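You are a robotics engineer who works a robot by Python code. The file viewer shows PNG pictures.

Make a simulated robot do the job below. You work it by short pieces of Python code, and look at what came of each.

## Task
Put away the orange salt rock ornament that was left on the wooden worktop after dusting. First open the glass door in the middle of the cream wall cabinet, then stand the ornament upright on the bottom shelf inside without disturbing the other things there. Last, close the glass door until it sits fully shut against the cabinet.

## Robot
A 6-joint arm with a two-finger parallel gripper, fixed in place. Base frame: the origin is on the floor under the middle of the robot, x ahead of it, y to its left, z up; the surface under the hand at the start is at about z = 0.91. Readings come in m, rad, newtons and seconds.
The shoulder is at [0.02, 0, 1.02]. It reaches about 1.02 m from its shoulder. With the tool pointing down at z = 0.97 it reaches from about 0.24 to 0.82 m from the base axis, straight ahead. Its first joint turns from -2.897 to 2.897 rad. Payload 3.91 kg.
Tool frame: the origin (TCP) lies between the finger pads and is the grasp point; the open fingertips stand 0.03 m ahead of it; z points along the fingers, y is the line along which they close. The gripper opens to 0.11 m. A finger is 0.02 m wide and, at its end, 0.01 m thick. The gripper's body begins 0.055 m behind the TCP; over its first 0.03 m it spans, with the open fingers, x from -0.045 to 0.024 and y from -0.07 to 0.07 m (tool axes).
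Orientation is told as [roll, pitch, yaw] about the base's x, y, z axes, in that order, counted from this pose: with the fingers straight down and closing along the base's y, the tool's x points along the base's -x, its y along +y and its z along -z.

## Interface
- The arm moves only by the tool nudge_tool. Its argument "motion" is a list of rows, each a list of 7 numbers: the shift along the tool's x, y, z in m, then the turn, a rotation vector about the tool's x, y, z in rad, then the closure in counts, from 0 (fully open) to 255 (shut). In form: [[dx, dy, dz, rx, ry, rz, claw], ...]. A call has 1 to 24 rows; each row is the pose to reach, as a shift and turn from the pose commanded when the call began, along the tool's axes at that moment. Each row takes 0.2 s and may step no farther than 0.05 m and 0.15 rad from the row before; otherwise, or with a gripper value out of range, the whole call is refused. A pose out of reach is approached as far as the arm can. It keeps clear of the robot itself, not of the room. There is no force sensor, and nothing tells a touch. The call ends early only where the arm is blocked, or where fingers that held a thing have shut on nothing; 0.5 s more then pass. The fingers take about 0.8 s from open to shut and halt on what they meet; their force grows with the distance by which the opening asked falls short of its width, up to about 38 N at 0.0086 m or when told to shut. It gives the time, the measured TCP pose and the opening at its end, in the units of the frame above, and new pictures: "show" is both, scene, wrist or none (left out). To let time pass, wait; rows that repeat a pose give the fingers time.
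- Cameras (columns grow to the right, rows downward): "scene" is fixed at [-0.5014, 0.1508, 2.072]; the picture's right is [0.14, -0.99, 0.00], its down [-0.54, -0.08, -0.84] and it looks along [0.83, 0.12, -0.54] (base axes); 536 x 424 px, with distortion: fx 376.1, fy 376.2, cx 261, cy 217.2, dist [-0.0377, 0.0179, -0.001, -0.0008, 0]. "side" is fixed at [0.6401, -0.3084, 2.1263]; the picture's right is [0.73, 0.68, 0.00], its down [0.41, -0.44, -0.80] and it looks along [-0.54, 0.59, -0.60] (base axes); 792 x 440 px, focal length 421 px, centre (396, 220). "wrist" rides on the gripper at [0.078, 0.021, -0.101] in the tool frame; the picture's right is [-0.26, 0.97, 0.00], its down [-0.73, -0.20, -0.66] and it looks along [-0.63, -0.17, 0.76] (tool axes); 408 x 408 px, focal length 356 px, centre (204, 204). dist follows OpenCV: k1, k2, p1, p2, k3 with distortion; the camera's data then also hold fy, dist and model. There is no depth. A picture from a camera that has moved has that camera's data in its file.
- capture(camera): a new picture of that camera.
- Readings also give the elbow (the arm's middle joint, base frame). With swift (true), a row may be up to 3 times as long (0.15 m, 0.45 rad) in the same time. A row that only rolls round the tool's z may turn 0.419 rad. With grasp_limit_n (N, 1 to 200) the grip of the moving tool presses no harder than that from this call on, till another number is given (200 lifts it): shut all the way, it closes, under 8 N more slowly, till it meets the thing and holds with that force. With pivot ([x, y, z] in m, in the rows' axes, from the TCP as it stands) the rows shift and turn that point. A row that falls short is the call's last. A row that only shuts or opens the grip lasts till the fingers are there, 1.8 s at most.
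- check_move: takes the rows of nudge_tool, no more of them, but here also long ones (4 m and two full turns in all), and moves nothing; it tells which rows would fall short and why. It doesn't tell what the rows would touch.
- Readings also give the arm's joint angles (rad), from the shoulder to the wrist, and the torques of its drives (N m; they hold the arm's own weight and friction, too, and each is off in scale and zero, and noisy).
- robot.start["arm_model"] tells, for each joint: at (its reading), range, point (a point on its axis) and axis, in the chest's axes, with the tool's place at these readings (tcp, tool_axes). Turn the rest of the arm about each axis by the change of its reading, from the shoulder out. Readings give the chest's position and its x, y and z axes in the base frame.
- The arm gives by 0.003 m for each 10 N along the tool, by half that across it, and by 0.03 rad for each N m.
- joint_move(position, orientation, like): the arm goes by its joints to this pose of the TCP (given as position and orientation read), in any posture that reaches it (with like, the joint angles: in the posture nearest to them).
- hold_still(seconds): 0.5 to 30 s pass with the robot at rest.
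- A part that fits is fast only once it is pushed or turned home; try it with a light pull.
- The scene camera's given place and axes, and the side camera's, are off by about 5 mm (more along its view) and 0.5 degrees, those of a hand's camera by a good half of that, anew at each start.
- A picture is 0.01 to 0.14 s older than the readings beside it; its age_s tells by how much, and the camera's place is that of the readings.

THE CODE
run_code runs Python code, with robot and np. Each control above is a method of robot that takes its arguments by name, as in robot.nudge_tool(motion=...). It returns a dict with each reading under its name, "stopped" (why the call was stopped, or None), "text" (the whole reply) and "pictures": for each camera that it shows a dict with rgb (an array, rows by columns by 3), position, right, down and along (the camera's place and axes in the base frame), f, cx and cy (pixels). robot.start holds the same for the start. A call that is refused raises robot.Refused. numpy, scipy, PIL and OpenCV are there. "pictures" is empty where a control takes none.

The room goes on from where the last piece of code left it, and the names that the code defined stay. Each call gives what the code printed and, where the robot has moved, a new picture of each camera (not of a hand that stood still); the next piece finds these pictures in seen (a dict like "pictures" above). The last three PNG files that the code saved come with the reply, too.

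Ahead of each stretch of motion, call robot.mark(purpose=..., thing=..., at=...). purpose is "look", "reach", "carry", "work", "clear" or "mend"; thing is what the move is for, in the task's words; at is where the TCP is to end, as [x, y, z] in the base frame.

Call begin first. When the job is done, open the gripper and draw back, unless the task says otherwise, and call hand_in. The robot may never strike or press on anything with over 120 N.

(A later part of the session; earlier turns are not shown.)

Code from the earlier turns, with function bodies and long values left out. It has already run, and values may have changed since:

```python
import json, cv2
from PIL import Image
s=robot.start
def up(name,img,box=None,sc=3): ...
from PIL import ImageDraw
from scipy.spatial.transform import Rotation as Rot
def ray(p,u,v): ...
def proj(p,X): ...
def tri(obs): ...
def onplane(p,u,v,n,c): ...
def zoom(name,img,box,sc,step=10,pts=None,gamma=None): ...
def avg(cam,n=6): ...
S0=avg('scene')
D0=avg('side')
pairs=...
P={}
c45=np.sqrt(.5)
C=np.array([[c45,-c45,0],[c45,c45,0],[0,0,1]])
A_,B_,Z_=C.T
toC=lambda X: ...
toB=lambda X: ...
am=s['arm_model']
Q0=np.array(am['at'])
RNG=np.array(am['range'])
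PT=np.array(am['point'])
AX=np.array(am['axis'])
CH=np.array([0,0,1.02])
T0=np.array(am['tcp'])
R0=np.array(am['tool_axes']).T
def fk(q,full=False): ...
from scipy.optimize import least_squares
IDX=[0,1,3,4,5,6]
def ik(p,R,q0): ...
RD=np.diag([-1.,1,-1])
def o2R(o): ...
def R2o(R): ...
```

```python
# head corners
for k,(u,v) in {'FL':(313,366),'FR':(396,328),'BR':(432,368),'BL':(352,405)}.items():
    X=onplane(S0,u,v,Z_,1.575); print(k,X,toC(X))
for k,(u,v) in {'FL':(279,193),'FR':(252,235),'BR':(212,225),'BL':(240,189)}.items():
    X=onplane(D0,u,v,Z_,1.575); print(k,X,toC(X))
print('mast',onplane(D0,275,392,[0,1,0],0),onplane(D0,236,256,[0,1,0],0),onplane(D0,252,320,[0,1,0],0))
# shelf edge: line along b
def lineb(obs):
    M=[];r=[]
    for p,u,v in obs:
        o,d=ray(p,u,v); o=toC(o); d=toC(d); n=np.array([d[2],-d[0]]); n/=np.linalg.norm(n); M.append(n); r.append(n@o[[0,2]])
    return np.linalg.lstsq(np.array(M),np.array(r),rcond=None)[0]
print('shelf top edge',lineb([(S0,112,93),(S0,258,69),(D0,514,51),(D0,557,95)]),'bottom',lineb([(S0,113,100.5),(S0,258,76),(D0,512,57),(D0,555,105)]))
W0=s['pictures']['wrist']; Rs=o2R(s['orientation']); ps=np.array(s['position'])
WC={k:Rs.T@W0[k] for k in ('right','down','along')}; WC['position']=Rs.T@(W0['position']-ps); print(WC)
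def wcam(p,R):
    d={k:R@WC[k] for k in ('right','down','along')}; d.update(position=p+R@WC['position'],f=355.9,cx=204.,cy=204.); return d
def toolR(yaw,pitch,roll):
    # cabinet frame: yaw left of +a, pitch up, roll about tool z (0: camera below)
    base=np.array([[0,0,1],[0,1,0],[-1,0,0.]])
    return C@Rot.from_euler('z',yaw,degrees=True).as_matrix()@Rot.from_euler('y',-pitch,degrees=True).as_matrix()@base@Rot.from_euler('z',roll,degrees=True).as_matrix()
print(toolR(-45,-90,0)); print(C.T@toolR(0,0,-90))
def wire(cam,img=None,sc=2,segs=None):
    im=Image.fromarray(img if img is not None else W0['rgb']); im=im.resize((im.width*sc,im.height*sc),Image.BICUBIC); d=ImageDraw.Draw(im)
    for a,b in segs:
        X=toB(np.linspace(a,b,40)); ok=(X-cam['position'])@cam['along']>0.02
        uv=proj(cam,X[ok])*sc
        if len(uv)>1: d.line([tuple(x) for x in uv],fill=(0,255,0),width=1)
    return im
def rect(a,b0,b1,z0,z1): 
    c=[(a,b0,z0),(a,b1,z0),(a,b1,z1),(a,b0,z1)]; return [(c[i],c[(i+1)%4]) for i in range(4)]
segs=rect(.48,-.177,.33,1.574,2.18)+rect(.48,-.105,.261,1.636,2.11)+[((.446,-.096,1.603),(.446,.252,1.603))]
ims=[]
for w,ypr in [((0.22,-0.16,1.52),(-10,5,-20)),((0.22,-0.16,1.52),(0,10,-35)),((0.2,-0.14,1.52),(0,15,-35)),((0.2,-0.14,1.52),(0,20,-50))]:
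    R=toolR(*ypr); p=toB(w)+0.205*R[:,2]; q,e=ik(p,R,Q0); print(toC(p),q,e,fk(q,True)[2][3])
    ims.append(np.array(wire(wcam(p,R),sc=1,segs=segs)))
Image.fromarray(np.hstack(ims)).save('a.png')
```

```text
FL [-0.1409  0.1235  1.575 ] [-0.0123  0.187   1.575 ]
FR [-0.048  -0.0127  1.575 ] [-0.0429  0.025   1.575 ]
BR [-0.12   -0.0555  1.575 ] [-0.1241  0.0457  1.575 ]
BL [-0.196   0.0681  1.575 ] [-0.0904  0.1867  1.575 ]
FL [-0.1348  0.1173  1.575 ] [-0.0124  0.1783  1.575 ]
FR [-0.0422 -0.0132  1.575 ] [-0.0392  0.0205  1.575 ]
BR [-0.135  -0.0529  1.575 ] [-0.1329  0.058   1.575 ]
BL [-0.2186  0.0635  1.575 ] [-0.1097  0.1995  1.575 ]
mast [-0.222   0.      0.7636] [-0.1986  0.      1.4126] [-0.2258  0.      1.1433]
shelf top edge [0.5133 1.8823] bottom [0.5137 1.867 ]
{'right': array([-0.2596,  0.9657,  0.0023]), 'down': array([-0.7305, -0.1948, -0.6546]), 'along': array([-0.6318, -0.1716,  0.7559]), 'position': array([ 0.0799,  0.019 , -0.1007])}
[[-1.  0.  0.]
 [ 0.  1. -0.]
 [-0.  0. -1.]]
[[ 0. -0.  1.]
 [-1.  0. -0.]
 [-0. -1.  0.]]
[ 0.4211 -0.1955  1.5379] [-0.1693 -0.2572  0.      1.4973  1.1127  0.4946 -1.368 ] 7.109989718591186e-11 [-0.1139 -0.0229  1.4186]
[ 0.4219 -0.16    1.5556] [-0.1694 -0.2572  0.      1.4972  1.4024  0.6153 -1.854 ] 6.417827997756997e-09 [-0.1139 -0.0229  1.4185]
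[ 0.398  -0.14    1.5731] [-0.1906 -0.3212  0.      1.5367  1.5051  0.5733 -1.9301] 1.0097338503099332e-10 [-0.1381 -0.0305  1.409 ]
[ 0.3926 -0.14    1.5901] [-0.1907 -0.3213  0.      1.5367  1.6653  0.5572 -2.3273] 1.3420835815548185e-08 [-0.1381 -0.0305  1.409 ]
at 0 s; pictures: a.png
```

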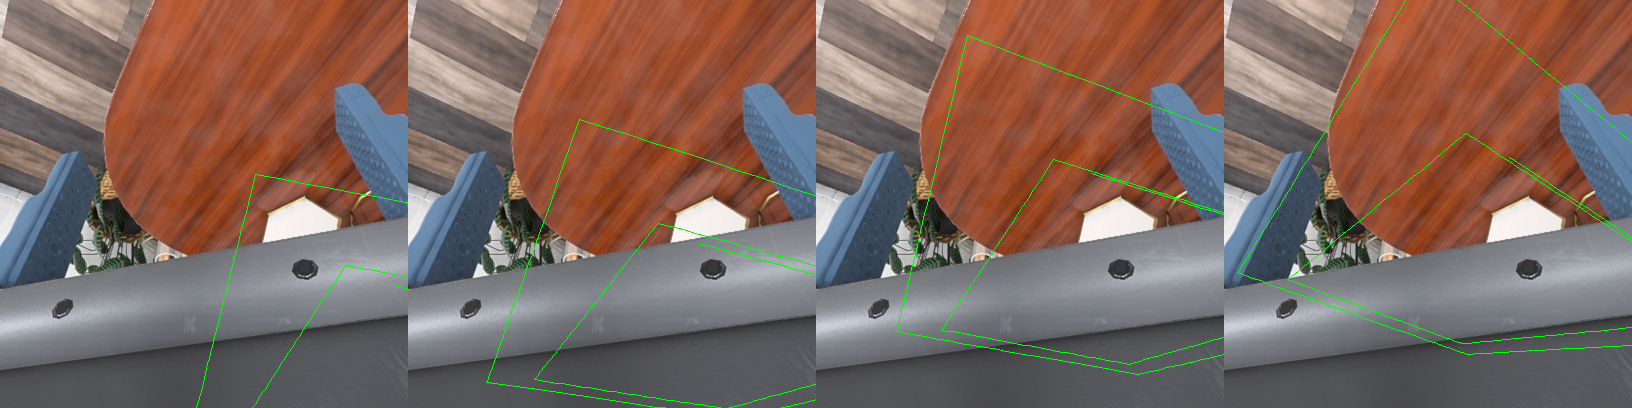

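```python
BAR=np.array([0.4458,0.0,1.603])
def gripR(phi,psi):
    # fingers close across the bar, tool pitched up by phi, then swung by psi (deg) toward +b about the closing axis
    return toolR(0,phi,-90)@Rot.from_euler('y',-psi,degrees=True).as_matrix()
def doorpt(X,th,H):
    t=np.radians(th); X=np.array(X,float); da=X[...,0]-H[0]; dz=X[...,2]-H[1]; Y=X.copy()
    Y[...,0]=H[0]+da*np.cos(t)+dz*np.sin(t); Y[...,2]=H[1]-da*np.sin(t)+dz*np.cos(t); return Y
HR=Rot.from_euler('z',35,degrees=True).as_matrix(); HC=np.array([-0.135,0.03,1.535]); HH=np.array([0.06,0.09,0.05])
def sdbox(X,c,R,h):
    d=np.abs((X-c)@R)-h; return np.linalg.norm(np.maximum(d,0),axis=-1)+np.minimum(d.max(-1),0)
def spheres(q):
    p,R,J=fk(q,True); S=[]
    for a,b,r in ((J[1],J[3],0.05),(J[3],J[4],0.048),(J[4],J[5],0.042),(J[5],J[6],0.05)):
        for t in np.linspace(0,1,8): S.append(np.r_[a+(b-a)*t,r])
    return np.array(S)
def selfclear(q):
    S=spheres(q); h=(sdbox(S[:,:3],HC,HR,HH)-S[:,3]).min()
    m=(np.linalg.norm(np.c_[S[:,0]+0.21,S[:,1],np.maximum(S[:,2]-1.5,0)],axis=1)-S[:,3]-0.025).min(); return h,m
print(C.T@gripR(45,30)[:,2])
for H in ((0.495,2.17),(0.495,2.28)):
  for bg,psi,p0,p1 in ((-0.03,0,50,50),(-0.03,25,50,50),(-0.03,35,50,45),(-0.03,45,50,40),(-0.03,35,65,45)):
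    print(H,bg,psi,p0,p1); q=np.array([-.5,0,0,1.6,-.5,-.7,-1])
    for th in range(0,71,2):
        phi=min(p0+(p1-p0)*th/60,105-th); R=gripR(phi,psi); p=toB(doorpt(BAR+[0,bg,0],th,H))-0.01*R[:,2]
        q,e=ik(p,R,q)
        if th%10==0: print('  ',th,np.round(q[IDX],2),round(e,3),np.round(selfclear(q),3),np.round(toC(p-0.205*R[:,2]),3))
```

```text
[0.6124 0.5    0.6124]
(0.495, 2.17) -0.03 0 50 50
   0 [-0.73 -0.19  1.65 -0.05 -0.77 -1.49] 0.0 [0.018 0.091] [ 0.308 -0.03   1.438]
   10 [-0.7  -0.42  1.76 -0.09 -0.64 -1.44] 0.0 [0.048 0.074] [ 0.21  -0.03   1.455]
   20 [-0.63 -0.62  1.75 -0.23 -0.44 -1.24] 0.0 [0.027 0.061] [ 0.117 -0.03   1.489]
   30 [-0.02 -0.74  1.63 -0.98 -0.57 -0.04] 0.0 [-0.023 -0.063] [ 0.031 -0.03   1.539]
   40 [ 2.1  -0.58  1.41 -0.17 -1.51  1.38] 0.0 [0.    0.155] [-0.045 -0.03   1.603]
   50 [ 2.23 -0.34  1.09 -0.08 -1.44  1.48] 0.0 [-0.004  0.155] [-0.109 -0.03   1.679]
   60 [ 2.27  0.    0.5  -0.06 -1.28  1.53] 0.0 [-0.012  0.128] [-0.173 -0.03   1.777]
   70 [ 2.29  0.24  0.03 -0.06 -1.1   1.55] 0.08 [-0.001  0.104] [-0.231 -0.03   1.899]
(0.495, 2.17) -0.03 25 50 50
   0 [-0.45 -0.11  1.56 -0.75 -1.05 -0.82] 0.0 [0.002 0.09 ] [ 0.321 -0.121  1.454]
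   10 [-0.31 -0.32  1.66 -0.82 -1.07 -0.63] 0.0 [0.026 0.016] [ 0.223 -0.121  1.471]
   20 [-0.04 -0.49  1.66 -0.88 -1.16 -0.3 ] 0.0 [ 0.023 -0.064] [ 0.13  -0.121  1.505]
   30 [ 0.52 -0.54  1.54 -0.75 -1.41  0.18] 0.0 [0.002 0.039] [ 0.044 -0.121  1.554]
   40 [ 1.2  -0.45  1.33 -0.37 -1.6   0.7 ] 0.0 [0.012 0.139] [-0.032 -0.121  1.618]
   50 [ 1.59 -0.26  1.   -0.1  -1.54  1.01] 0.0 [0.013 0.155] [-0.096 -0.121  1.694]
   60 [ 1.8   0.09  0.34  0.02 -1.31  1.18] 0.0 [0.005 0.151] [-0.158 -0.121  1.791]
   70 [ 1.92  0.25  0.03  0.07 -1.15  1.31] 0.09 [0.03  0.141] [-0.214 -0.121  1.911]
(0.495, 2.17) -0.03 35 50 45
   0 [-0.37 -0.05  1.47 -0.9  -1.22 -0.69] 0.0 [-0.001  0.107] [ 0.333 -0.153  1.468]
   10 [-0.22 -0.26  1.58 -0.94 -1.28 -0.5 ] 0.0 [0.017 0.027] [ 0.233 -0.153  1.487]
   20 [ 0.06 -0.41  1.58 -0.93 -1.39 -0.2 ] 0.0 [ 0.019 -0.037] [ 0.138 -0.153  1.522]
   30 [ 0.53 -0.45  1.46 -0.75 -1.6   0.21] 0.0 [0.002 0.043] [ 0.05  -0.153  1.574]
   40 [ 1.08 -0.36  1.23 -0.39 -1.72  0.66] 0.0 [0.012 0.128] [-0.028 -0.153  1.639]
   50 [ 1.44 -0.17  0.87 -0.1  -1.63  0.96] 0.0 [0.007 0.153] [-0.094 -0.153  1.717]
   60 [ 1.64  0.19  0.16  0.05 -1.3   1.07] 0.0 [0.029 0.154] [-0.145 -0.153  1.805]
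   70 [ 1.78  0.25  0.03  0.12 -1.19  1.23] 0.099 [0.039 0.15 ] [-0.199 -0.153  1.921]
(0.495, 2.17) -0.03 45 50 40
   0 [-0.32  0.01  1.37 -1.02 -1.38 -0.59] 0.0 [0.004 0.132] [ 0.348 -0.182  1.487]
   10 [-0.16 -0.18  1.48 -1.02 -1.46 -0.42] 0.0 [0.007 0.051] [ 0.247 -0.182  1.507]
   20 [ 0.1  -0.32  1.48 -0.97 -1.58 -0.14] 0.0 [ 0.008 -0.004] [ 0.151 -0.182  1.543]
   30 [ 0.51 -0.36  1.35 -0.75 -1.75  0.23] 0.0 [-0.002  0.04 ] [ 0.061 -0.182  1.596]
   40 [ 0.97 -0.28  1.11 -0.4  -1.83  0.65] 0.0 [0.002 0.115] [-0.018 -0.182  1.663]
   50 [ 1.32 -0.08  0.71 -0.1  -1.71  0.94] 0.0 [0.007 0.148] [-0.085 -0.182  1.742]
   60 [ 1.52  0.25  0.03  0.07 -1.35  1.06] 0.02 [0.052 0.155] [-0.137 -0.182  1.831]
   70 [ 1.65  0.25  0.03  0.16 -1.23  1.16] 0.11 [0.044 0.154] [-0.179 -0.182  1.935]
(0.495, 2.17) -0.03 35 65 45
   0 [-0.41  0.03  1.46 -0.73 -1.4  -0.96] 0.0 [0.008 0.139] [ 0.371 -0.153  1.443]
   10 [-0.28 -0.2   1.6  -0.78 -1.39 -0.76] 0.0 [0.009 0.05 ] [ 0.265 -0.153  1.465]
   20 [-0.03 -0.38  1.61 -0.81 -1.41 -0.43] 0.0 [ 0.024 -0.028] [ 0.162 -0.153  1.504]
   30 [ 0.42 -0.46  1.5  -0.7  -1.55  0.03] 0.0 [0.005 0.018] [ 0.068 -0.153  1.559]
   40 [ 1.   -0.38  1.27 -0.38 -1.68  0.56] 0.0 [0.009 0.119] [-0.016 -0.153  1.629]
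   50 [ 1.42 -0.19  0.9  -0.1  -1.61  0.92] 0.0 [0.007 0.152] [-0.088 -0.153  1.712]
   60 [ 1.64  0.19  0.16  0.05 -1.3   1.07] 0.0 [0.029 0.154] [-0.145 -0.153  1.805]
   70 [ 1.78  0.25  0.03  0.12 -1.19  1.23] 0.099 [0.039 0.15 ] [-0.199 -0.153  1.921]
(0.495, 2.28) -0.03 0 50 50
   0 [-0.73 -0.19  1.65 -0.05 -0.77 -1.49] 0.0 [0.018 0.091] [ 0.308 -0.03   1.438]
   10 [-0.7  -0.47  1.77 -0.1  -0.61 -1.42] 0.0 [0.05  0.073] [ 0.191 -0.03   1.457]
   20 [-0.55 -0.7   1.75 -0.41 -0.39 -1.  ] 0.0 [0.012 0.045] [ 0.079 -0.03   1.496]
   30 [ 1.97 -0.68  1.58 -0.25 -1.55  1.27] 0.0 [-0.002  0.149] [-0.024 -0.03   1.554]
   40 [ 2.24 -0.41  1.28 -0.08 -1.57  1.48] 0.0 [-0.005  0.142] [-0.116 -0.03   1.628]
   50 [ 2.28 -0.11  0.82 -0.05 -1.41  1.52] 0.0 [-0.011  0.133] [-0.193 -0.03   1.718]
   60 [ 2.3   0.31  0.03 -0.04 -1.07  1.55] 0.035 [0.006 0.099] [-0.268 -0.03   1.832]
   70 [ 2.31  0.31  0.03 -0.04 -1.03  1.55] 0.165 [0.005 0.097] [-0.334 -0.03   1.971]
(0.495, 2.28) -0.03 25 50 50
   0 [-0.45 -0.11  1.56 -0.75 -1.05 -0.82] 0.0 [0.002 0.09 ] [ 0.321 -0.121  1.454]
   10 [-0.27 -0.36  1.68 -0.83 -1.09 -0.58] 0.0 [0.033 0.001] [ 0.204 -0.121  1.473]
   20 [ 0.16 -0.54  1.66 -0.86 -1.26 -0.13] 0.0 [ 0.019 -0.037] [ 0.092 -0.121  1.511]
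   30 [ 1.02 -0.53  1.5  -0.49 -1.63  0.54] 0.0 [0.009 0.122] [-0.011 -0.121  1.569]
   40 [ 1.62 -0.33  1.2  -0.08 -1.67  1.02] 0.0 [0.012 0.155] [-0.103 -0.121  1.644]
   50 [ 1.85 -0.05  0.72  0.09 -1.47  1.18] 0.0 [0.001 0.149] [-0.18  -0.121  1.733]
   60 [ 1.98  0.31  0.03  0.17 -1.13  1.25] 0.048 [0.042 0.136] [-0.254 -0.121  1.846]
   70 [ 2.06  0.31  0.03  0.19 -1.07  1.36] 0.173 [0.034 0.129] [-0.318 -0.121  1.983]
(0.495, 2.28) -0.03 35 50 45
   0 [-0.37 -0.05  1.47 -0.9  -1.22 -0.69] 0.0 [-0.001  0.107] [ 0.333 -0.153  1.468]
   10 [-0.18 -0.29  1.6  -0.94 -1.3  -0.46] 0.0 [0.021 0.011] [ 0.214 -0.153  1.489]
   20 [ 0.23 -0.45  1.58 -0.87 -1.49 -0.07] 0.0 [ 0.017 -0.02 ] [ 0.1   -0.153  1.529]
   30 [ 0.92 -0.44  1.41 -0.5  -1.76  0.49] 0.0 [0.008 0.109] [-0.005 -0.153  1.588]
   40 [ 1.47 -0.26  1.09 -0.08 -1.76  0.95] 0.0 [0.013 0.154] [-0.099 -0.153  1.665]
   50 [ 1.73  0.05  0.55  0.13 -1.53  1.13] 0.0 [0.006 0.154] [-0.178 -0.153  1.756]
   60 [ 1.86  0.31  0.03  0.24 -1.18  1.15] 0.058 [0.051 0.145] [-0.24  -0.153  1.86 ]
   70 [ 1.96  0.3   0.03  0.27 -1.1   1.29] 0.18 [0.042 0.138] [-0.302 -0.153  1.994]
(0.495, 2.28) -0.03 45 50 40
   0 [-0.32  0.01  1.37 -1.02 -1.38 -0.59] 0.0 [0.004 0.132] [ 0.348 -0.182  1.487]
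   10 [-0.12 -0.22  1.5  -1.02 -1.49 -0.39] 0.0 [0.01  0.036] [ 0.228 -0.182  1.508]
   20 [ 0.25 -0.37  1.48 -0.9  -1.67 -0.03] 0.0 [ 0.009 -0.002] [ 0.113 -0.182  1.55 ]
   30 [ 0.83 -0.36  1.31 -0.51 -1.88  0.48] 0.0 [0.006 0.095] [ 0.006 -0.182  1.611]
   40 [ 1.33 -0.19  0.97 -0.07 -1.85  0.92] 0.0 [0.007 0.149] [-0.088 -0.182  1.689]
   50 [ 1.61  0.16  0.31  0.16 -1.55  1.09] 0.0 [0.026 0.155] [-0.169 -0.182  1.781]
   60 [ 1.77  0.31  0.03  0.29 -1.28  1.14] 0.081 [0.057 0.151] [-0.232 -0.182  1.886]
   70 [ 1.86  0.3   0.03  0.35 -1.13  1.24] 0.189 [0.049 0.145] [-0.283 -0.182  2.007]
(0.495, 2.28) -0.03 35 65 45
   0 [-0.41  0.03  1.46 -0.73 -1.4  -0.96] 0.0 [0.008 0.139] [ 0.371 -0.153  1.443]
   10 [-0.24 -0.24  1.62 -0.78 -1.4  -0.72] 0.0 [0.014 0.035] [ 0.245 -0.153  1.467]
   20 [ 0.11 -0.44  1.62 -0.77 -1.48 -0.3 ] 0.0 [ 0.023 -0.039] [ 0.125 -0.153  1.511]
   30 [ 0.8  -0.46  1.46 -0.49 -1.69  0.33] 0.0 [0.006 0.089] [ 0.013 -0.153  1.574]
   40 [ 1.41 -0.29  1.14 -0.07 -1.72  0.87] 0.0 [0.013 0.152] [-0.087 -0.153  1.655]
   50 [ 1.72  0.02  0.59  0.13 -1.52  1.1 ] 0.0 [0.005 0.155] [-0.172 -0.153  1.751]
   60 [ 1.86  0.31  0.03  0.24 -1.18  1.15] 0.058 [0.051 0.145] [-0.24  -0.153  1.86 ]
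   70 [ 1.96  0.3   0.03  0.27 -1.1   1.29] 0.18 [0.042 0.138] [-0.302 -0.153  1.994]
at 0 s; pictures: none, as the robot has not moved
```

```python
from scipy.spatial.transform import Slerp
CMD=[np.array([0.3272,0.0003,1.2762]),RD.copy()]
def rows_of(poses,claw,cmd=None):
    p0,Rc=cmd or CMD; cl=np.broadcast_to(claw,(len(poses),))
    return [[float(x) for x in np.r_[Rc.T@(p-p0),Rot.from_matrix(Rc.T@R).as_rotvec()]]+[int(round(c))] for (p,R),c in zip(poses,cl)]
def check(poses,claw=0):
    try: r=robot.check_move(motion=rows_of(poses,claw)); return r
    except robot.Refused as e: return {'text':'REFUSED '+str(e)}
H=(0.495,2.17)
def arc(bg,psi,p0,p1,ths,H=H,rel=105):
    out=[]
    for th in ths:
        phi=min(p0+(p1-p0)*th/60,rel-th); R=gripR(phi,psi); out.append((toB(doorpt(BAR+[0,bg,0],th,H))-0.01*R[:,2],R))
    return out
for cand in ((-0.03,0,50,50),(-0.03,35,50,45),(-0.03,45,45,30)):
    ar=arc(*cand,np.arange(0,61,4))
    p,R=ar[0]; qg,e=ik(p-0.06*R[:,2],R,np.array([-.5,0,0,1.6,-.5,-.7,-1]))
    poses=[fk(Q0+(qg-Q0)*t) for t in np.linspace(0,1,9)[1:]]+ar
    r=check(poses); print(cand,r['text'],'\n')
print({k:v for k,v in r.items() if k!='text'})
```

```text
(-0.03, 0, 50, 50) would fall short: row 2, 3, 4, 5, 6, 7, 8, 9, 10, 11, 12, 13, 14, 15, 16, 17, 18, 19, 20, 21, 22, 23, 24 (row 2: the arm would meet the robot's body; short by 0.052 m and 0.349 rad; another posture of the arm reaches the last pose) 

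(-0.03, 35, 50, 45) would fall short: row 8, 11, 12, 13, 14, 15, 16, 17, 18, 19, 20, 21, 22, 23, 24 (row 8: the arm would meet the robot's body; short by 0.085 m and 5.707 rad; another posture of the arm reaches the last pose) 

(-0.03, 45, 45, 30) would fall short: row 8, 12, 13, 14, 15, 16, 17, 18, 19, 20, 21, 22, 23, 24 (row 8: the arm would meet the robot's body; short by 0.083 m and 5.55 rad; no clear posture reaches the last pose from here) 

{'stopped': None, 'would fall short': "row 8, 12, 13, 14, 15, 16, 17, 18, 19, 20, 21, 22, 23, 24 (row 8: the arm would meet the robot's body; short by 0.083 m and 5.55 rad; no clear posture reaches the last pose from here)", 'pictures': {}}
at 0 s; pictures: scene, wrist, side
```

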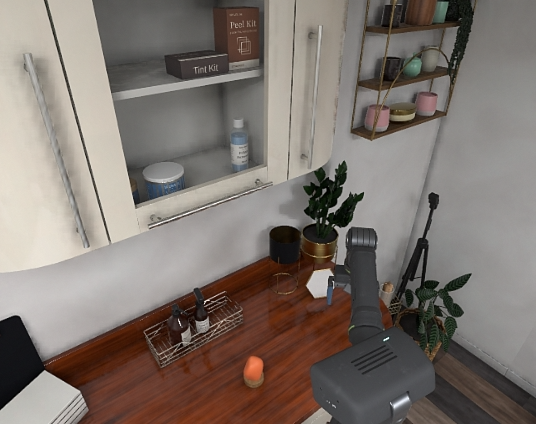

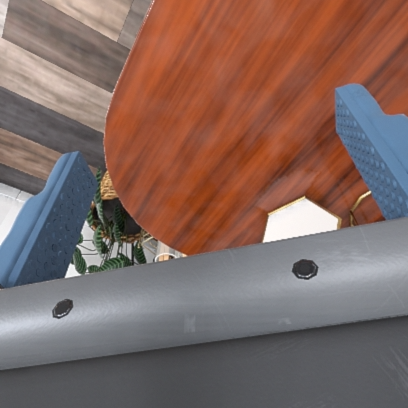

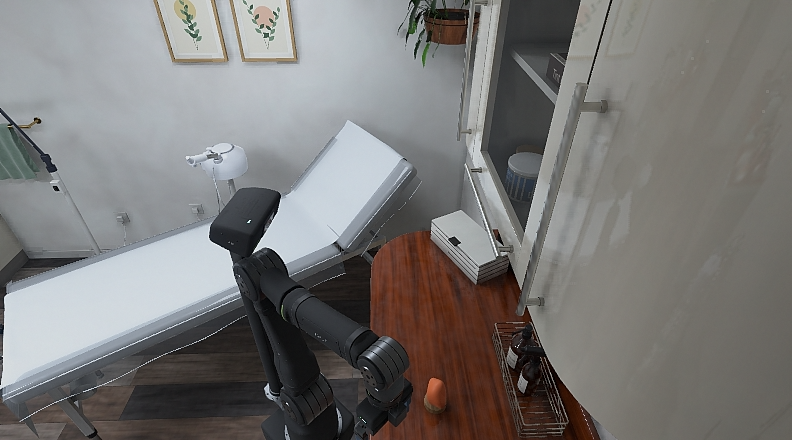

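```python
import re,time
def firstfail(r):
    t=r.get('would fall short',r['text'])
    m=re.search(r'row (\d+)',str(t)); return (int(m.group(1)) if m else None),t
def Q(j1,j2,j4,j5=0,j6=0.9,j7=0): return np.array([j1,j2,0,j4,j5,j6,j7],float)
t0=time.time()
MAP=[]
for j1 in (-1.6,-1.3,-1.1,-0.9,-0.75,-0.6,-0.4,-0.2,0,0.2,0.4,0.6,0.9,1.2):
    j2s=np.linspace(0.15,-0.9,22)
    qs=[Q(j1/2,0.3,1.5,0,1.2),Q(j1,0.3,1.5)]+[Q(j1,x,1.5) for x in j2s]
    k,t=firstfail(check([fk(q) for q in qs]))
    if k: MAP.append((qs[k-2],qs[k-1]))
    print(j1,None if k is None else (np.round(qs[k-1][1],2),np.round(selfclear(qs[k-1]),3)),t[:200])
print(time.time()-t0)
```

```text
-1.6 None every row is in reach
-1.3 None every row is in reach
-1.1 (np.float64(-0.8), array([-0.006,  0.13 ])) row 22, 23, 24 (row 22: the arm would meet the robot's body; short by 0.029 m and 0.052 rad; another posture of the arm reaches the last pose)
-0.9 (np.float64(-0.7), array([-0.005,  0.106])) row 20, 21, 22, 23, 24 (row 20: the arm would meet the robot's body; short by 0.019 m and 0.035 rad; no clear posture reaches the last pose from here; it does with the tool turned by [-0.209, 0.157, 0
-0.75 (np.float64(-0.65), array([-0.012,  0.082])) row 19, 20, 21, 22, 23, 24 (row 19: the arm would meet the robot's body; short by 0.012 m and 0.017 rad; no clear posture reaches the last pose from here; it does with the tool turned by [-0.14, 0.122
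-0.6 (np.float64(-0.65), array([-0.019,  0.055])) row 19, 20, 21, 22, 23, 24 (row 19: the arm would meet the robot's body; short by 0.024 m and 0.035 rad; no clear posture reaches the last pose from here; it does with the tool turned by [-0.122, 0.14
-0.4 (np.float64(-0.2), array([0.009, 0.059])) row 10, 11, 12, 13, 14, 15, 16, 17, 18, 19, 20, 21, 22, 23, 24 (row 10: the arm would meet the robot's body; short by 0.022 m and 0.035 rad; no clear posture reaches the last pose from here; it does w
-0.2 (np.float64(-0.2), array([0.009, 0.047])) row 10, 11, 12, 13, 14, 15, 16, 17, 18, 19, 20, 21, 22, 23, 24 (row 10: the arm would meet the robot's body; short by 0.022 m and 0.035 rad; no clear posture reaches the last pose from here; it does w
0 (np.float64(-0.2), array([0.009, 0.042])) row 10, 11, 12, 13, 14, 15, 16, 17, 18, 19, 20, 21, 22, 23, 24 (row 10: the arm would meet the robot's body; short by 0.017 m and 0.035 rad; no clear posture reaches the last pose from here; it does w
0.2 (np.float64(-0.2), array([0.009, 0.047])) row 10, 11, 12, 13, 14, 15, 16, 17, 18, 19, 20, 21, 22, 23, 24 (row 10: the arm would meet the robot's body; short by 0.022 m and 0.035 rad; no clear posture reaches the last pose from here; it does w
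0.4 (np.float64(-0.2), array([0.009, 0.059])) row 10, 11, 12, 13, 14, 15, 16, 17, 18, 19, 20, 21, 22, 23, 24 (row 10: the arm would meet the robot's body; short by 0.023 m and 0.035 rad; no clear posture reaches the last pose from here; it does w
0.6 (np.float64(-0.75), array([-0.025,  0.056])) row 21, 22, 23, 24 (row 21: the arm would meet the robot's body; short by 0.006 m and 0.017 rad; no clear posture reaches the last pose from here; it does with the tool turned by [0.017, -0.017, -0.26
0.9 None every row is in reach
1.2 None every row is in reach
8.545173645019531
at 0 s; pictures: scene, wrist, side
```

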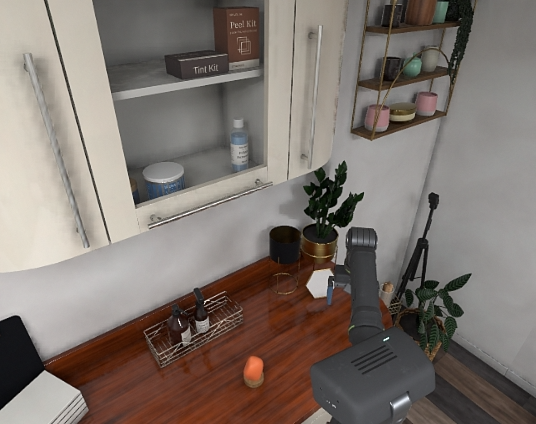

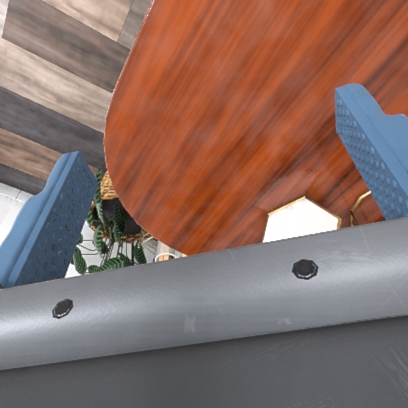

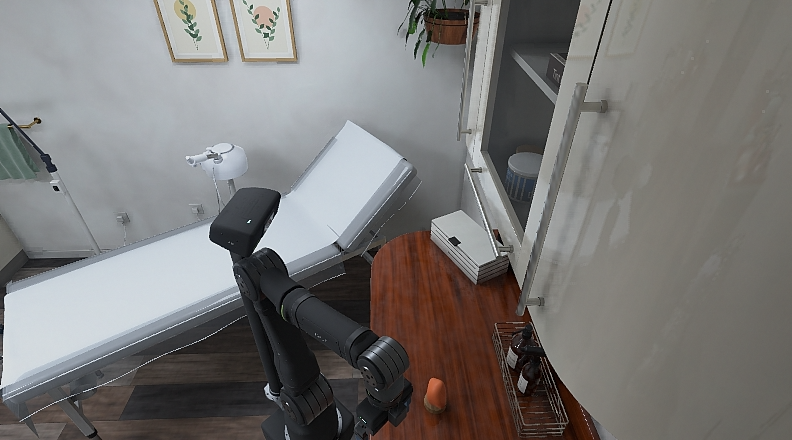

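```python
SH=np.array([0.02,0,1.02]); u_=PT[3]-PT[1]; f_=PT[5]-PT[3]; L1=np.linalg.norm(u_); L2=np.linalg.norm(f_)
a1=np.arctan2(u_[0],u_[2])-Q0[1]; a2=np.arctan2(f_[0],f_[2])-Q0[1]-Q0[3]
def Ry(t): c,s_=np.cos(t),np.sin(t); return np.array([[c,0,s_],[0,1,0],[-s_,0,c]])
def Rz(t): c,s_=np.cos(t),np.sin(t); return np.array([[c,-s_,0],[s_,c,0],[0,0,1]])
def aik(p,R,br=1):
    w=p-0.205*R[:,2]-SH; r=np.hypot(w[0],w[1]); d=np.linalg.norm(w)
    if d>L1+L2-1e-4 or d<0.1: return None
    j1=-np.arctan2(w[1],w[0]); g=np.arctan2(r,w[2])
    t1=g-np.arccos((L1*L1+d*d-L2*L2)/(2*L1*d)); t2=g+np.arccos((L2*L2+d*d-L1*L1)/(2*L2*d))
    j2=t1-a1; j4=t2-a2-j2
    M=(Rz(-j1)@Ry(j2+j4)).T@R
    j6=br*np.arccos(np.clip(M[2,2],-1,1)); j5=np.arctan2(br*M[1,2],br*M[0,2]); j7=np.arctan2(br*M[2,1],-br*M[2,0])
    return np.array([j1,j2,0,j4,j5,j6,j7])
qt=Q(-.5,.2,1.2,.7,-.8,1.1); print(aik(*fk(qt),-1))
BASE=np.array([[0,0,1],[0,1,0],[-1,0,0.]])
def gripR(phi,psi,side=-1):
    # side -1: camera to the right (-b), +1: to the left
    return C@Ry(-np.radians(phi))@Rz(np.radians(psi))@BASE@Rz(side*np.pi/2)
def boxpts(x,y,z,n=(3,3,3)):
    return np.array(np.meshgrid(np.linspace(*x,n[0]),np.linspace(*y,n[1]),np.linspace(*z,n[2]))).reshape(3,-1).T
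def handpts(gap):
    F=[]
    for sg in (1,-1):
        for z in np.linspace(-0.055,0.03,9):
            th=0.01+0.01*min(1,(0.03-z)/0.05)
            for x in (-.01,.01):
                for y in (gap/2,gap/2+th): F.append((x,sg*y,z))
    body=np.vstack([boxpts((-.045,.024),(-.07,.07),(-.085,-.055),(5,9,3)),boxpts((-.045,.065),(-.05,.05),(-.14,-.085),(5,5,3)),boxpts((.06,.11),(-.005,.05),(-.14,-.085))])
    return np.array(F),body
I3=np.eye(3)
def bx(a,b,z): lo=np.array([a[0],b[0],z[0]]);hi=np.array([a[1],b[1],z[1]]); return (lo+hi)/2,I3,(hi-lo)/2
DOOR=bx((.4805,.4995),(-.177,.33),(1.574,2.18)); BARB=bx((.44,.452),(-.096,.252),(1.597,1.609))
FIX=[bx((.4805,.8),(-.5,-.16),(1.574,2.18)),bx((.4805,.8),(.313,.65),(1.574,2.18)),bx((.5,.8),(-.18,.33),(1.574,1.592)),bx((.513,.8),(-.18,.33),(1.866,1.883)),bx((.443,.48),(-.24,-.226),(1.605,1.975)),bx((.443,.48),(.376,.39),(1.605,1.975)),bx((.24,.8),(-.6,.9),(0.3,.91))]
HP12=handpts(0.012)
def jointok(q,m=0.04): return q is not None and np.all(q[IDX]>RNG[IDX,0]+m) and np.all(q[IDX]<RNG[IDX,1]-m)
def feas(th,phi,psi,bg,side,br,H,depth=0.008):
    R=gripR(phi,psi,side); p=toB(doorpt(BAR+[0,bg,0],th,H))-depth*R[:,2]; q=aik(p,R,br)
    if not jointok(q): return 'j'
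    if abs(q[0])<0.58 and q[1]<-0.15: return 'm'
    F,Bd=HP12; Fw=doorpt(toC(p+F@R.T),-th,H); Bc=toC(p+Bd@R.T); Bw=doorpt(Bc,-th,H); w=toC(p-0.205*R[:,2])
    if sdbox(Fw,*DOOR).min()<0.006 or sdbox(Bw,*DOOR).min()<0.01 or sdbox(Bw,*BARB).min()<0.008 or sdbox(doorpt(w,-th,H),*DOOR)<0.075: return 'd'
    if min(sdbox(Bc,*f).min() for f in FIX)<0.015 or min(sdbox(w,*f) for f in FIX)<0.08: return 'c'
    return '.'
phis=np.arange(-50,76,5)
for side,br in ((1,1),(1,-1),(-1,1),(-1,-1)):
    print('side',side,'br',br,' psi = 40,50,60,70; columns phi -50..75')
    for th in range(0,66,5):
        print('%2d'%th,' | '.join(''.join(feas(th,ph,psi,-0.04,side,br,H) for ph in phis) for psi in (40,50,60,70)))
```

```text
[-0.5     0.1999  0.      1.1999  0.7002 -0.7999  1.0997]
side 1 br 1  psi = 40,50,60,70; columns phi -50..75
 0 ddd.....................dd | ddddd...............dddddd | dddddddd.........ddddddddd | jdddddddddccdddddddddddddd
 5 jd..........mmmmmm.....ddd | jddd...............ddddddd | jdddddd.........dddddddddd | jjjdddddd..ddddddddddddddd
10 jj......mmmmmmmmmmmmmmmddd | jjd..........mmmmmdddddddd | jjjddd.........ddddddddddd | jjjjjddd..dddddddddddddddd
15 jjj...mmmmmmmmmmmmmmmmmmmm | jjjj.....mmmmmmmmmmmmmmmdd | jjjjjj........dddddddddddd | jjjjjjjjjjdddddddddddddddd
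20 jjjjjjmmmmmmmmmmmmmmmmmmmm | jjjjjjj.mmmmmmmmmmmmmmmmmm | jjjjjjjjj...mmmmmmmmmmmmdd | jjjjjjjjjjjjjjjjdddddddjjj
25 jjjjjjjjjm.mmmmmmmmmmmmmmm | jjjjjjjjjjjmmmmmmmmmmmmmmm | jjjjjjjjjjjjjjmmmmmmmmmmmm | jjjjjjjjjjjjjjjjjjjjjjjjjj
30 jjjjjjjjjjjj......dmmmmmmm | jjjjjjjjjjjjjjdddmmmmmmmmm | jjjjjjjjjjjjjjjjjmmmmmmmmm | jjjjjjjjjjjjjjjjjjjjjjjjjj
35 jjjjjjjjjjjjjj...ddddddmmm | jjjjjjjjjjjjjjjjddddddmmmm | jjjjjjjjjjjjjjjjjjjdmmmmmm | jjjjjjjjjjjjjjjjjjjjjjjjjj
40 jjjjjjjjjjjjjj..dddddddddm | jjjjjjjjjjjjjjjddddddddddm | jjjjjjjjjjjjjjjjjjdddddddm | jjjjjjjjjjjjjjjjjjjjjjjjjj
45 jjjjjjjjjjjjjjjjjjjjjjjjjj | jjjjjjjjjjjjjjjjjjjjjjjjjj | jjjjjjjjjjjjjjjjjjjjjjjjjj | jjjjjjjjjjjjjjjjjjjjjjjjjj
50 jjjjjjjjjjjjjjjjjjjjjjjjjj | jjjjjjjjjjjjjjjjjjjjjjjjjj | jjjjjjjjjjjjjjjjjjjjjjjjjj | jjjjjjjjjjjjjjjjjjjjjjjjjj
55 jjjjjjjjjjjjjjjjjjjjjjjjjj | jjjjjjjjjjjjjjjjjjjjjjjjjj | jjjjjjjjjjjjjjjjjjjjjjjjjj | jjjjjjjjjjjjjjjjjjjjjjjjjj
60 jjjjjjjjjjjjjjjjjjjjjjjjjj | jjjjjjjjjjjjjjjjjjjjjjjjjj | jjjjjjjjjjjjjjjjjjjjjjjjjj | jjjjjjjjjjjjjjjjjjjjjjjjjj
65 jjjjjjjjjjjjjjjjjjjjjjjjjj | jjjjjjjjjjjjjjjjjjjjjjjjjj | jjjjjjjjjjjjjjjjjjjjjjjjjj | jjjjjjjjjjjjjjjjjjjjjjjjjj
side 1 br -1  psi = 40,50,60,70; columns phi -50..75
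 0 ddd..........jjj........dd | ddddd........jjjj...dddddd | dddddddd......jjjddddddddd | jdddddddddccddjjjjdddddddd
 5 jd..........mmjjjm.....ddd | jddd..........jjj..ddddddd | jdddddd.......jjjjdddddddd | jjjdddddd..dddjjjjdddddddd
10 jj......mmmmmmjjjjmmmmmddd | jjd..........mjjjjdddddddd | jjjddd.........jjjdddddddd | jjjjjddd..dddddjjjjddddddd
15 jjj...mmmmmmmmmjjjjmmmmmmm | jjjj.....mmmmmmjjjjmmmmmdd | jjjjjj........djjjjddddddd | jjjjjjjjjjddddddjjjjdddddd
20 jjjjjjmmmmmmmmmmmjjjmmmmmm | jjjjjjj.mmmmmmmmmjjjmmmmmm | jjjjjjjjj...mmmmmjjjjmmmdd | jjjjjjjjjjjjjjjjdjjjjddjjj
25 jjjjjjjjjm.mmmmmmmjjjjmmmm | jjjjjjjjjjjmmmmmmmjjjjmmmm | jjjjjjjjjjjjjjmmmmjjjjmmmm | jjjjjjjjjjjjjjjjjjjjjjjjjj
30 jjjjjjjjjjjj......dmjjjmmm | jjjjjjjjjjjjjjdddmmmjjjjmm | jjjjjjjjjjjjjjjjjmmmjjjjmm | jjjjjjjjjjjjjjjjjjjjjjjjjj
35 jjjjjjjjjjjjjj...dddddjjjm | jjjjjjjjjjjjjjjjddddddjjjm | jjjjjjjjjjjjjjjjjjjdmmjjjj | jjjjjjjjjjjjjjjjjjjjjjjjjj
40 jjjjjjjjjjjjjj..ddddddddjj | jjjjjjjjjjjjjjjdddddddddjj | jjjjjjjjjjjjjjjjjjddddddjj | jjjjjjjjjjjjjjjjjjjjjjjjjj
45 jjjjjjjjjj.....ddddddddddj | jjjjjjjjjj.ddddddddddddddj | jjjjjjjjjjdddddddddddddddj | jjjjjjjjjjdddddddddddddddj
50 jjjjjjjjjjjjj.dddddddddddd | jjjjjjjjjjjjjjdddddddddddd | jjjjjjjjjjjjjjjddddddddddd | jjjjjjjjjjjjjjjjjddddddddd
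55 jjjjjjjjjjjjjjjjdddddddddd | jjjjjjjjjjjjjjjjjjdddddddd | jjjjjjjjjjjjjjjjjjjjdddddd | jjjjjjjjjjjjjjjjjjjjjjjjjj
60 jjjjjjjjjjjjjjjjjjjjdddddd | jjjjjjjjjjjjjjjjjjjjjjjddd | jjjjjjjjjjjjjjjjjjjjjjjjjj | jjjjjjjjjjjjjjjjjjjjjjjjjj
65 jjjjjjjjjjjjjjjjjjjjjjjjjj | jjjjjjjjjjjjjjjjjjjjjjjjjj | jjjjjjjjjjjjjjjjjjjjjjjjjj | jjjjjjjjjjjjjjjjjjjjjjjjjj
side -1 br 1  psi = 40,50,60,70; columns phi -50..75
 0 dd...........jjj.ccddddddd | dddccccccccddjjjjddddddddd | ddddddddddddddjjjddddddddd | jdddddddddddddjjjjdddddddd
 5 j...........mmjjjmdddddddd | jd........ddddjjjddddddddd | jdddddddddddddjjjjdddddddd | jjjdddddddddddjjjjdddddddd
10 jj......mmmmmmjjjjmmmmmddd | jj.......ddddmjjjjdddddddd | jjjddddddddddddjjjdddddddd | jjjjjddddddddddjjjjddddddd
15 jjj...mmmmmmmmmjjjjmmmmmmm | jjjj....dmmmmmmjjjjmmmmmdd | jjjjjjdddddddddjjjjddddddd | jjjjjjjjjjddddddjjjjdddddd
20 jjjjjjmmmmmmmmmmmjjjmmmmmm | jjjjjjjdmmmmmmmmmjjjmmmmmm | jjjjjjjjjdddmmmmmjjjjmmmdd | jjjjjjjjjjjjjjjjdjjjjddjjj
25 jjjjjjjjjm.mmmmmmmjjjjmmmm | jjjjjjjjjjjmmmmmmmjjjjmmmm | jjjjjjjjjjjjjjmmmmjjjjmmmm | jjjjjjjjjjjjjjjjjjjjjjjjjj
30 jjjjjjjjjjjj.ddddddmjjjmmm | jjjjjjjjjjjjjjdddmmmjjjjmm | jjjjjjjjjjjjjjjjjmmmjjjjmm | jjjjjjjjjjjjjjjjjjjjjjjjjj
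35 jjjjjjjjjjjjjjddddddddjjjm | jjjjjjjjjjjjjjjjddddddjjjm | jjjjjjjjjjjjjjjjjjjdmmjjjj | jjjjjjjjjjjjjjjjjjjjjjjjjj
40 jjjjjjjjjjjjjjddddddddddjj | jjjjjjjjjjjjjjjdddddddddjj | jjjjjjjjjjjjjjjjjjddddddjj | jjjjjjjjjjjjjjjjjjjjjjjjjj
45 jjjjjjjjjjjjjjjjjjjjjjjjjj | jjjjjjjjjjjjjjjjjjjjjjjjjj | jjjjjjjjjjjjjjjjjjjjjjjjjj | jjjjjjjjjjjjjjjjjjjjjjjjjj
50 jjjjjjjjjjjjjjjjjjjjjjjjjj | jjjjjjjjjjjjjjjjjjjjjjjjjj | jjjjjjjjjjjjjjjjjjjjjjjjjj | jjjjjjjjjjjjjjjjjjjjjjjjjj
55 jjjjjjjjjjjjjjjjjjjjjjjjjj | jjjjjjjjjjjjjjjjjjjjjjjjjj | jjjjjjjjjjjjjjjjjjjjjjjjjj | jjjjjjjjjjjjjjjjjjjjjjjjjj
60 jjjjjjjjjjjjjjjjjjjjjjjjjj | jjjjjjjjjjjjjjjjjjjjjjjjjj | jjjjjjjjjjjjjjjjjjjjjjjjjj | jjjjjjjjjjjjjjjjjjjjjjjjjj
65 jjjjjjjjjjjjjjjjjjjjjjjjjj | jjjjjjjjjjjjjjjjjjjjjjjjjj | jjjjjjjjjjjjjjjjjjjjjjjjjj | jjjjjjjjjjjjjjjjjjjjjjjjjj
side -1 br -1  psi = 40,50,60,70; columns phi -50..75
 0 dd...............ccddddddd | dddccccccccddddddddddddddd | dddddddddddddddddddddddddd | jddddddddddddddddddddddddd
 5 j...........mmmmmmdddddddd | jd........dddddddddddddddd | jddddddddddddddddddddddddd | jjjddddddddddddddddddddddd
10 jj......mmmmmmmmmmmmmmmddd | jj.......ddddmmmmmdddddddd | jjjddddddddddddddddddddddd | jjjjjddddddddddddddddddddd
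15 jjj...mmmmmmmmmmmmmmmmmmmm | jjjj....dmmmmmmmmmmmmmmmdd | jjjjjjdddddddddddddddddddd | jjjjjjjjjjdddddddddddddddd
20 jjjjjjmmmmmmmmmmmmmmmmmmmm | jjjjjjjdmmmmmmmmmmmmmmmmmm | jjjjjjjjjdddmmmmmmmmmmmmdd | jjjjjjjjjjjjjjjjdddddddjjj
25 jjjjjjjjjm.mmmmmmmmmmmmmmm | jjjjjjjjjjjmmmmmmmmmmmmmmm | jjjjjjjjjjjjjjmmmmmmmmmmmm | jjjjjjjjjjjjjjjjjjjjjjjjjj
30 jjjjjjjjjjjj.ddddddmmmmmmm | jjjjjjjjjjjjjjdddmmmmmmmmm | jjjjjjjjjjjjjjjjjmmmmmmmmm | jjjjjjjjjjjjjjjjjjjjjjjjjj
35 jjjjjjjjjjjjjjdddddddddmmm | jjjjjjjjjjjjjjjjddddddmmmm | jjjjjjjjjjjjjjjjjjjdmmmmmm | jjjjjjjjjjjjjjjjjjjjjjjjjj
40 jjjjjjjjjjjjjjdddddddddddm | jjjjjjjjjjjjjjjddddddddddm | jjjjjjjjjjjjjjjjjjdddddddm | jjjjjjjjjjjjjjjjjjjjjjjjjj
45 jjjjjjjjjjdddddddddddddddd | jjjjjjjjjjdddddddddddddddd | jjjjjjjjjjdddddddddddddddd | jjjjjjjjjjdddddddddddddddd
50 jjjjjjjjjjjjjddddddddddddd | jjjjjjjjjjjjjjdddddddddddd | jjjjjjjjjjjjjjjddddddddddd | jjjjjjjjjjjjjjjjjddddddddd
55 jjjjjjjjjjjjjjjjdddddddddd | jjjjjjjjjjjjjjjjjjdddddddd | jjjjjjjjjjjjjjjjjjjjdddddd | jjjjjjjjjjjjjjjjjjjjjjjjjj
60 jjjjjjjjjjjjjjjjjjjjdddddd | jjjjjjjjjjjjjjjjjjjjjjjddd | jjjjjjjjjjjjjjjjjjjjjjjjjj | jjjjjjjjjjjjjjjjjjjjjjjjjj
65 jjjjjjjjjjjjjjjjjjjjjjjjjj | jjjjjjjjjjjjjjjjjjjjjjjjjj | jjjjjjjjjjjjjjjjjjjjjjjjjj | jjjjjjjjjjjjjjjjjjjjjjjjjj
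at 0 s; pictures: none, as the robot has not moved
```

```python
from scipy.interpolate import PchipInterpolator, CubicSpline
def resample(fun,dp=0.04,dr=0.13,ease=2,n=None,N=400):
    # fun(s in 0..1)->(p,R); rows with even steps and soft ends
    ss=np.linspace(0,1,N); PR=[fun(x) for x in ss]
    c=np.r_[0,np.cumsum([max(np.linalg.norm(b[0]-a[0])/dp,Rot.from_matrix(a[1].T@b[1]).magnitude()/dr,1e-9) for a,b in zip(PR[:-1],PR[1:])])]
    e0,e1=ease if isinstance(ease,tuple) else (ease,ease)
    def wts(n): i=np.arange(n); return np.minimum(1,np.minimum((i+1)/(e0+1),(n-i)/(e1+1)))
    if n is None:
        n=1
        while wts(n).sum()<c[-1]: n+=1
    w=np.cumsum(wts(n)); sv=np.interp(w/w[-1]*c[-1],c,ss)
    return [fun(x) for x in sv],sv
def steps(poses):
    L=[tuple(CMD)]+list(poses)
    return len(poses),max(np.linalg.norm(b[0]-a[0]) for a,b in zip(L[:-1],L[1:])),max(Rot.from_matrix(a[1].T@b[1]).magnitude() for a,b in zip(L[:-1],L[1:]))
LOG=[]
def go(poses,claw,**kw):
    r=robot.nudge_tool(motion=rows_of(poses,claw),**kw); LOG.append(r)
    CMD[0],CMD[1]=poses[-1][0].copy(),poses[-1][1].copy()
    p=np.array(r['position']); R=o2R(r['orientation'])
    print('stopped',r['stopped'],'| t',r['t'],'| tcpC',toC(p),'| errC',toC(p-CMD[0]),'rot',toC(Rot.from_matrix(R@CMD[1].T).as_rotvec()),'| gap',r['finger_gap'])
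    print(' q',r['joint angles'],'tau',r['joint torques'])
    if r['stopped']: print(r['text'])
    return r
def roomclear(q,gap,boxes):
    p,R=fk(q); F,Bd=handpts(gap); X=toC(p+np.vstack([F,Bd])@R.T); S=spheres(q)
    return min(sdbox(X,*f).min() for f in boxes),min((sdbox(toC(S[:,:3]),*f)-S[:,3]).min() for f in boxes)
R=toolR(10,52,-35); p=toB([0.205,0.02,1.37])+0.205*R[:,2]; ql=aik(p,R,-1); print(ql); ql[4]=0
kn=np.array([Q0,Q(-0.35,-0.13,1.62,0,1.1,-0.05),Q(-0.66,-0.16,1.80,0,0.35,-0.15),Q(-0.87,-0.36,1.95,0,-0.3,-0.35),ql])
sp=PchipInterpolator(np.linspace(0,1,5),kn)
poses,sv=resample(lambda x:fk(sp(x)),0.048,0.146,ease=1)
print(steps(poses))
for x,(p,R) in zip(sv,poses): print(toC(p),np.round(sp(x)[IDX],2),np.round(roomclear(sp(x),0.11,FIX+[DOOR,BARB]),3))
print(check(poses[:24])['text'])
wire(wcam(*poses[-1]),segs=segs).save('a.png')
```

```text
[-0.9624 -0.4425  0.      1.9801  0.002  -0.8744 -0.6141]
(21, np.float64(0.0371933259158597), 0.14116606688292166)
[ 0.25   -0.2318  1.2724] [-0.04 -0.14  1.52 -0.    1.7  -0.  ] [0.232 0.189]
[ 0.2866 -0.2296  1.2662] [-0.12 -0.14  1.54 -0.    1.57 -0.01] [0.219 0.18 ]
[ 0.3224 -0.2231  1.2619] [-0.19 -0.13  1.56 -0.    1.43 -0.02] [0.209 0.176]
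[ 0.3568 -0.2125  1.2598] [-0.26 -0.13  1.59 -0.    1.29 -0.03] [0.201 0.176]
[ 0.3893 -0.1982  1.2598] [-0.33 -0.13  1.61 -0.    1.14 -0.05] [0.197 0.17 ]
[ 0.4191 -0.1805  1.2617] [-0.4  -0.13  1.64  0.    1.   -0.06] [0.195 0.169]
[ 0.445  -0.1592  1.2645] [-0.46 -0.13  1.67  0.    0.85 -0.08] [0.196 0.173]
[ 0.4665 -0.1352  1.2687] [-0.52 -0.14  1.71  0.    0.7  -0.09] [0.2   0.182]
[ 0.4833 -0.1097  1.2752] [-0.58 -0.15  1.75  0.    0.55 -0.12] [0.202 0.193]
[ 0.4951 -0.0839  1.2846] [-0.64 -0.16  1.79  0.    0.4  -0.14] [0.203 0.201]
[ 0.5001 -0.0593  1.299 ] [-0.69 -0.17  1.82  0.    0.26 -0.17] [0.199 0.201]
[ 0.4946 -0.0367  1.3204] [-0.74 -0.21  1.86  0.    0.13 -0.2 ] [0.187 0.201]
[ 0.4822 -0.0169  1.3456] [-0.78 -0.25  1.89  0.    0.02 -0.24] [0.171 0.201]
[ 0.4655 -0.0002  1.3727] [-0.82 -0.3   1.92  0.   -0.1  -0.28] [0.158 0.201]
[0.4467 0.0133 1.4005] [-0.85 -0.34  1.94  0.   -0.21 -0.32] [0.139 0.201]
[0.4289 0.0236 1.4282] [-0.88 -0.37  1.95  0.   -0.33 -0.36] [0.109 0.201]
[0.4097 0.0317 1.4548] [-0.9  -0.39  1.96  0.   -0.45 -0.41] [0.091 0.201]
[0.3879 0.0378 1.4797] [-0.92 -0.41  1.97  0.   -0.57 -0.46] [0.08  0.201]
[0.3645 0.0415 1.5024] [-0.94 -0.43  1.98  0.   -0.69 -0.52] [0.082 0.201]
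[0.3408 0.0427 1.5226] [-0.96 -0.44  1.98  0.   -0.81 -0.58] [0.095 0.201]
[0.3293 0.0422 1.5315] [-0.96 -0.44  1.98  0.   -0.87 -0.61] [0.095 0.201]
every row is in reach
at 0 s; pictures: scene, wrist, side, a.png
```

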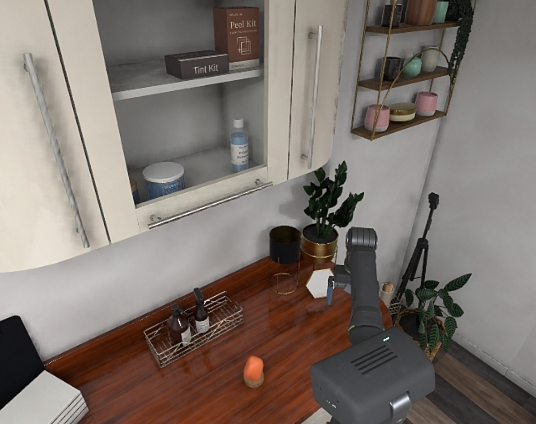

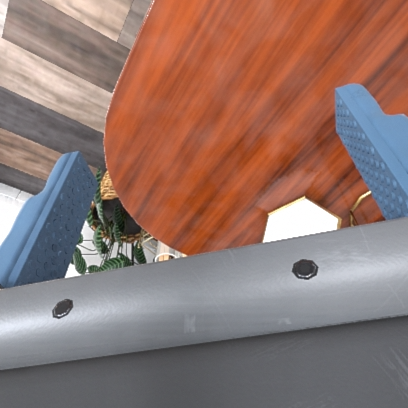

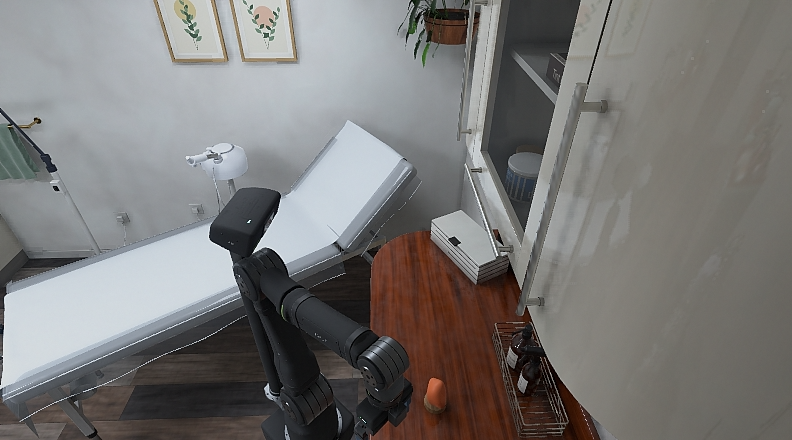

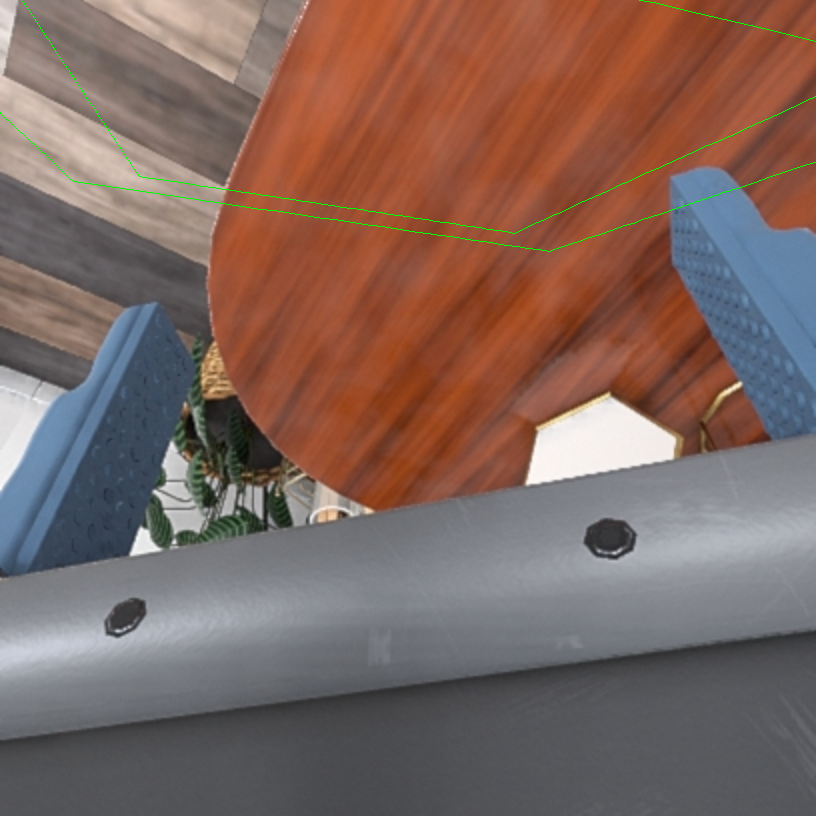

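```python
R=toolR(11,42,-35); p=toB([0.19,0.02,1.385])+0.205*R[:,2]; ql=aik(p,R,-1); print(ql); ql[4]=0
kn=np.array([Q0,Q(-0.35,-0.13,1.62,0,1.15,-0.05),Q(-0.66,-0.16,1.79,0,0.5,-0.15),Q(-0.87,-0.37,1.93,0,-0.12,-0.35),ql])
sp=PchipInterpolator(np.linspace(0,1,5),kn)
CMD[0],CMD[1]=fk(Q0); CMD[1]=Rot.from_matrix(CMD[1]).as_matrix()
poses,sv=resample(lambda x:fk(sp(x)),0.048,0.146,ease=2)
print(steps(poses),min(roomclear(sp(x),0.11,FIX+[DOOR,BARB])[0] for x in sv))
c=check(poses)['text']; print(c)
if c.startswith('every row'):
    robot.mark(purpose='reach',thing='handle of the glass door',at=[float(x) for x in poses[-1][0]])
    r=go(poses,0)
```

```text
[-0.9772 -0.4839  0.      1.962  -0.0003 -0.6403 -0.6105]
(21, np.float64(0.03766746105021137), 0.14168345715525194) 0.08154263143672835
every row is in reach
stopped None | t 4.7 | tcpC [0.34   0.0494 1.5225] | errC [0.0005 0.0004 0.0004] rot [-0.0007 -0.0015  0.002 ] | gap 0.1101
 q [-0.972, -0.483, 0.0, 1.962, -0.012, -0.641, -0.597] tau [0.51, 1.86, -0.34, -9.8, 0.05, -0.79, -0.15]
at 5 s; pictures: scene, wrist, side
```

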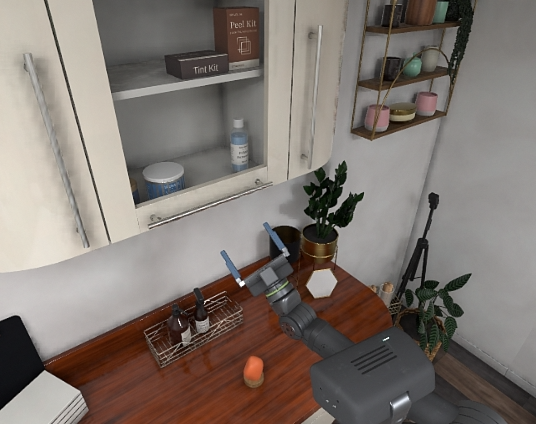

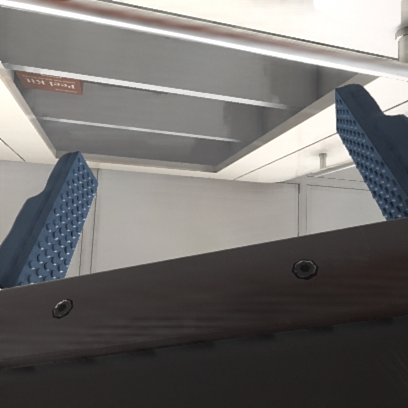

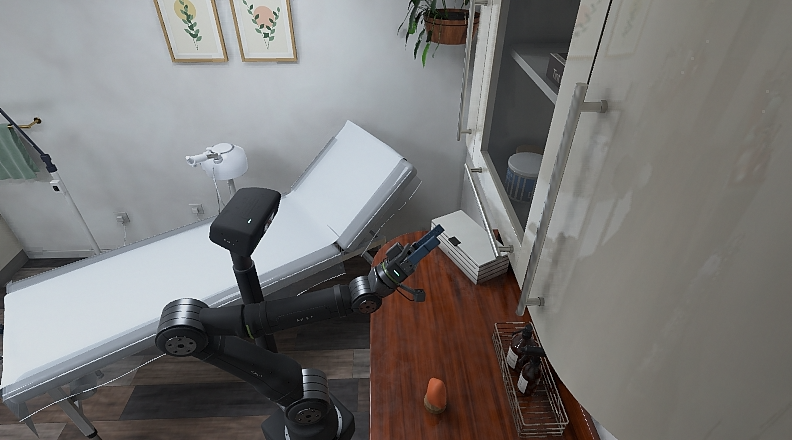

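```python
W1=avg('wrist'); S1=avg('scene'); D1=avg('side')
print({k:W1[k] for k in ('position','right','down','along')},toC(W1['position']))
zoom('a.png',W1['rgb'],(0,0,408,220),4,20)
wire(W1,W1['rgb'],3,segs).crop((0,0,1224,700)).save('b.png')
for k,(u,v) in {'winTL':(215,172),'winTR':(58,158),'doorTL':(233,180),'doorTR':(27,162)}.items(): print(k,toC(onplane(W1,u,v,A_,0.4805)))
print(toC(onplane(W1,233,180,B_,0.33)),toC(onplane(W1,27,162,B_,-0.177)))
zoom('c.png',D1['rgb'],(330,205,470,335),8,10,gamma=0.6)
```

```text
{'position': array([0.2156, 0.2384, 1.3988]), 'right': array([-0.6525,  0.7133, -0.2558]), 'down': array([-0.7504, -0.6553,  0.0869]), 'along': array([-0.1056,  0.2487,  0.9628])} [0.321  0.0161 1.3988]
winTL [0.4805 0.2441 2.1859]
winTR [ 0.4805 -0.1     2.1935]
doorTL [0.4805 0.3177 2.2681]
doorTR [ 0.4805 -0.1762  2.2724]
[0.487  0.33   2.3037] [ 0.4812 -0.177   2.276 ]
at 5 s; pictures: a.png, b.png, c.png
```

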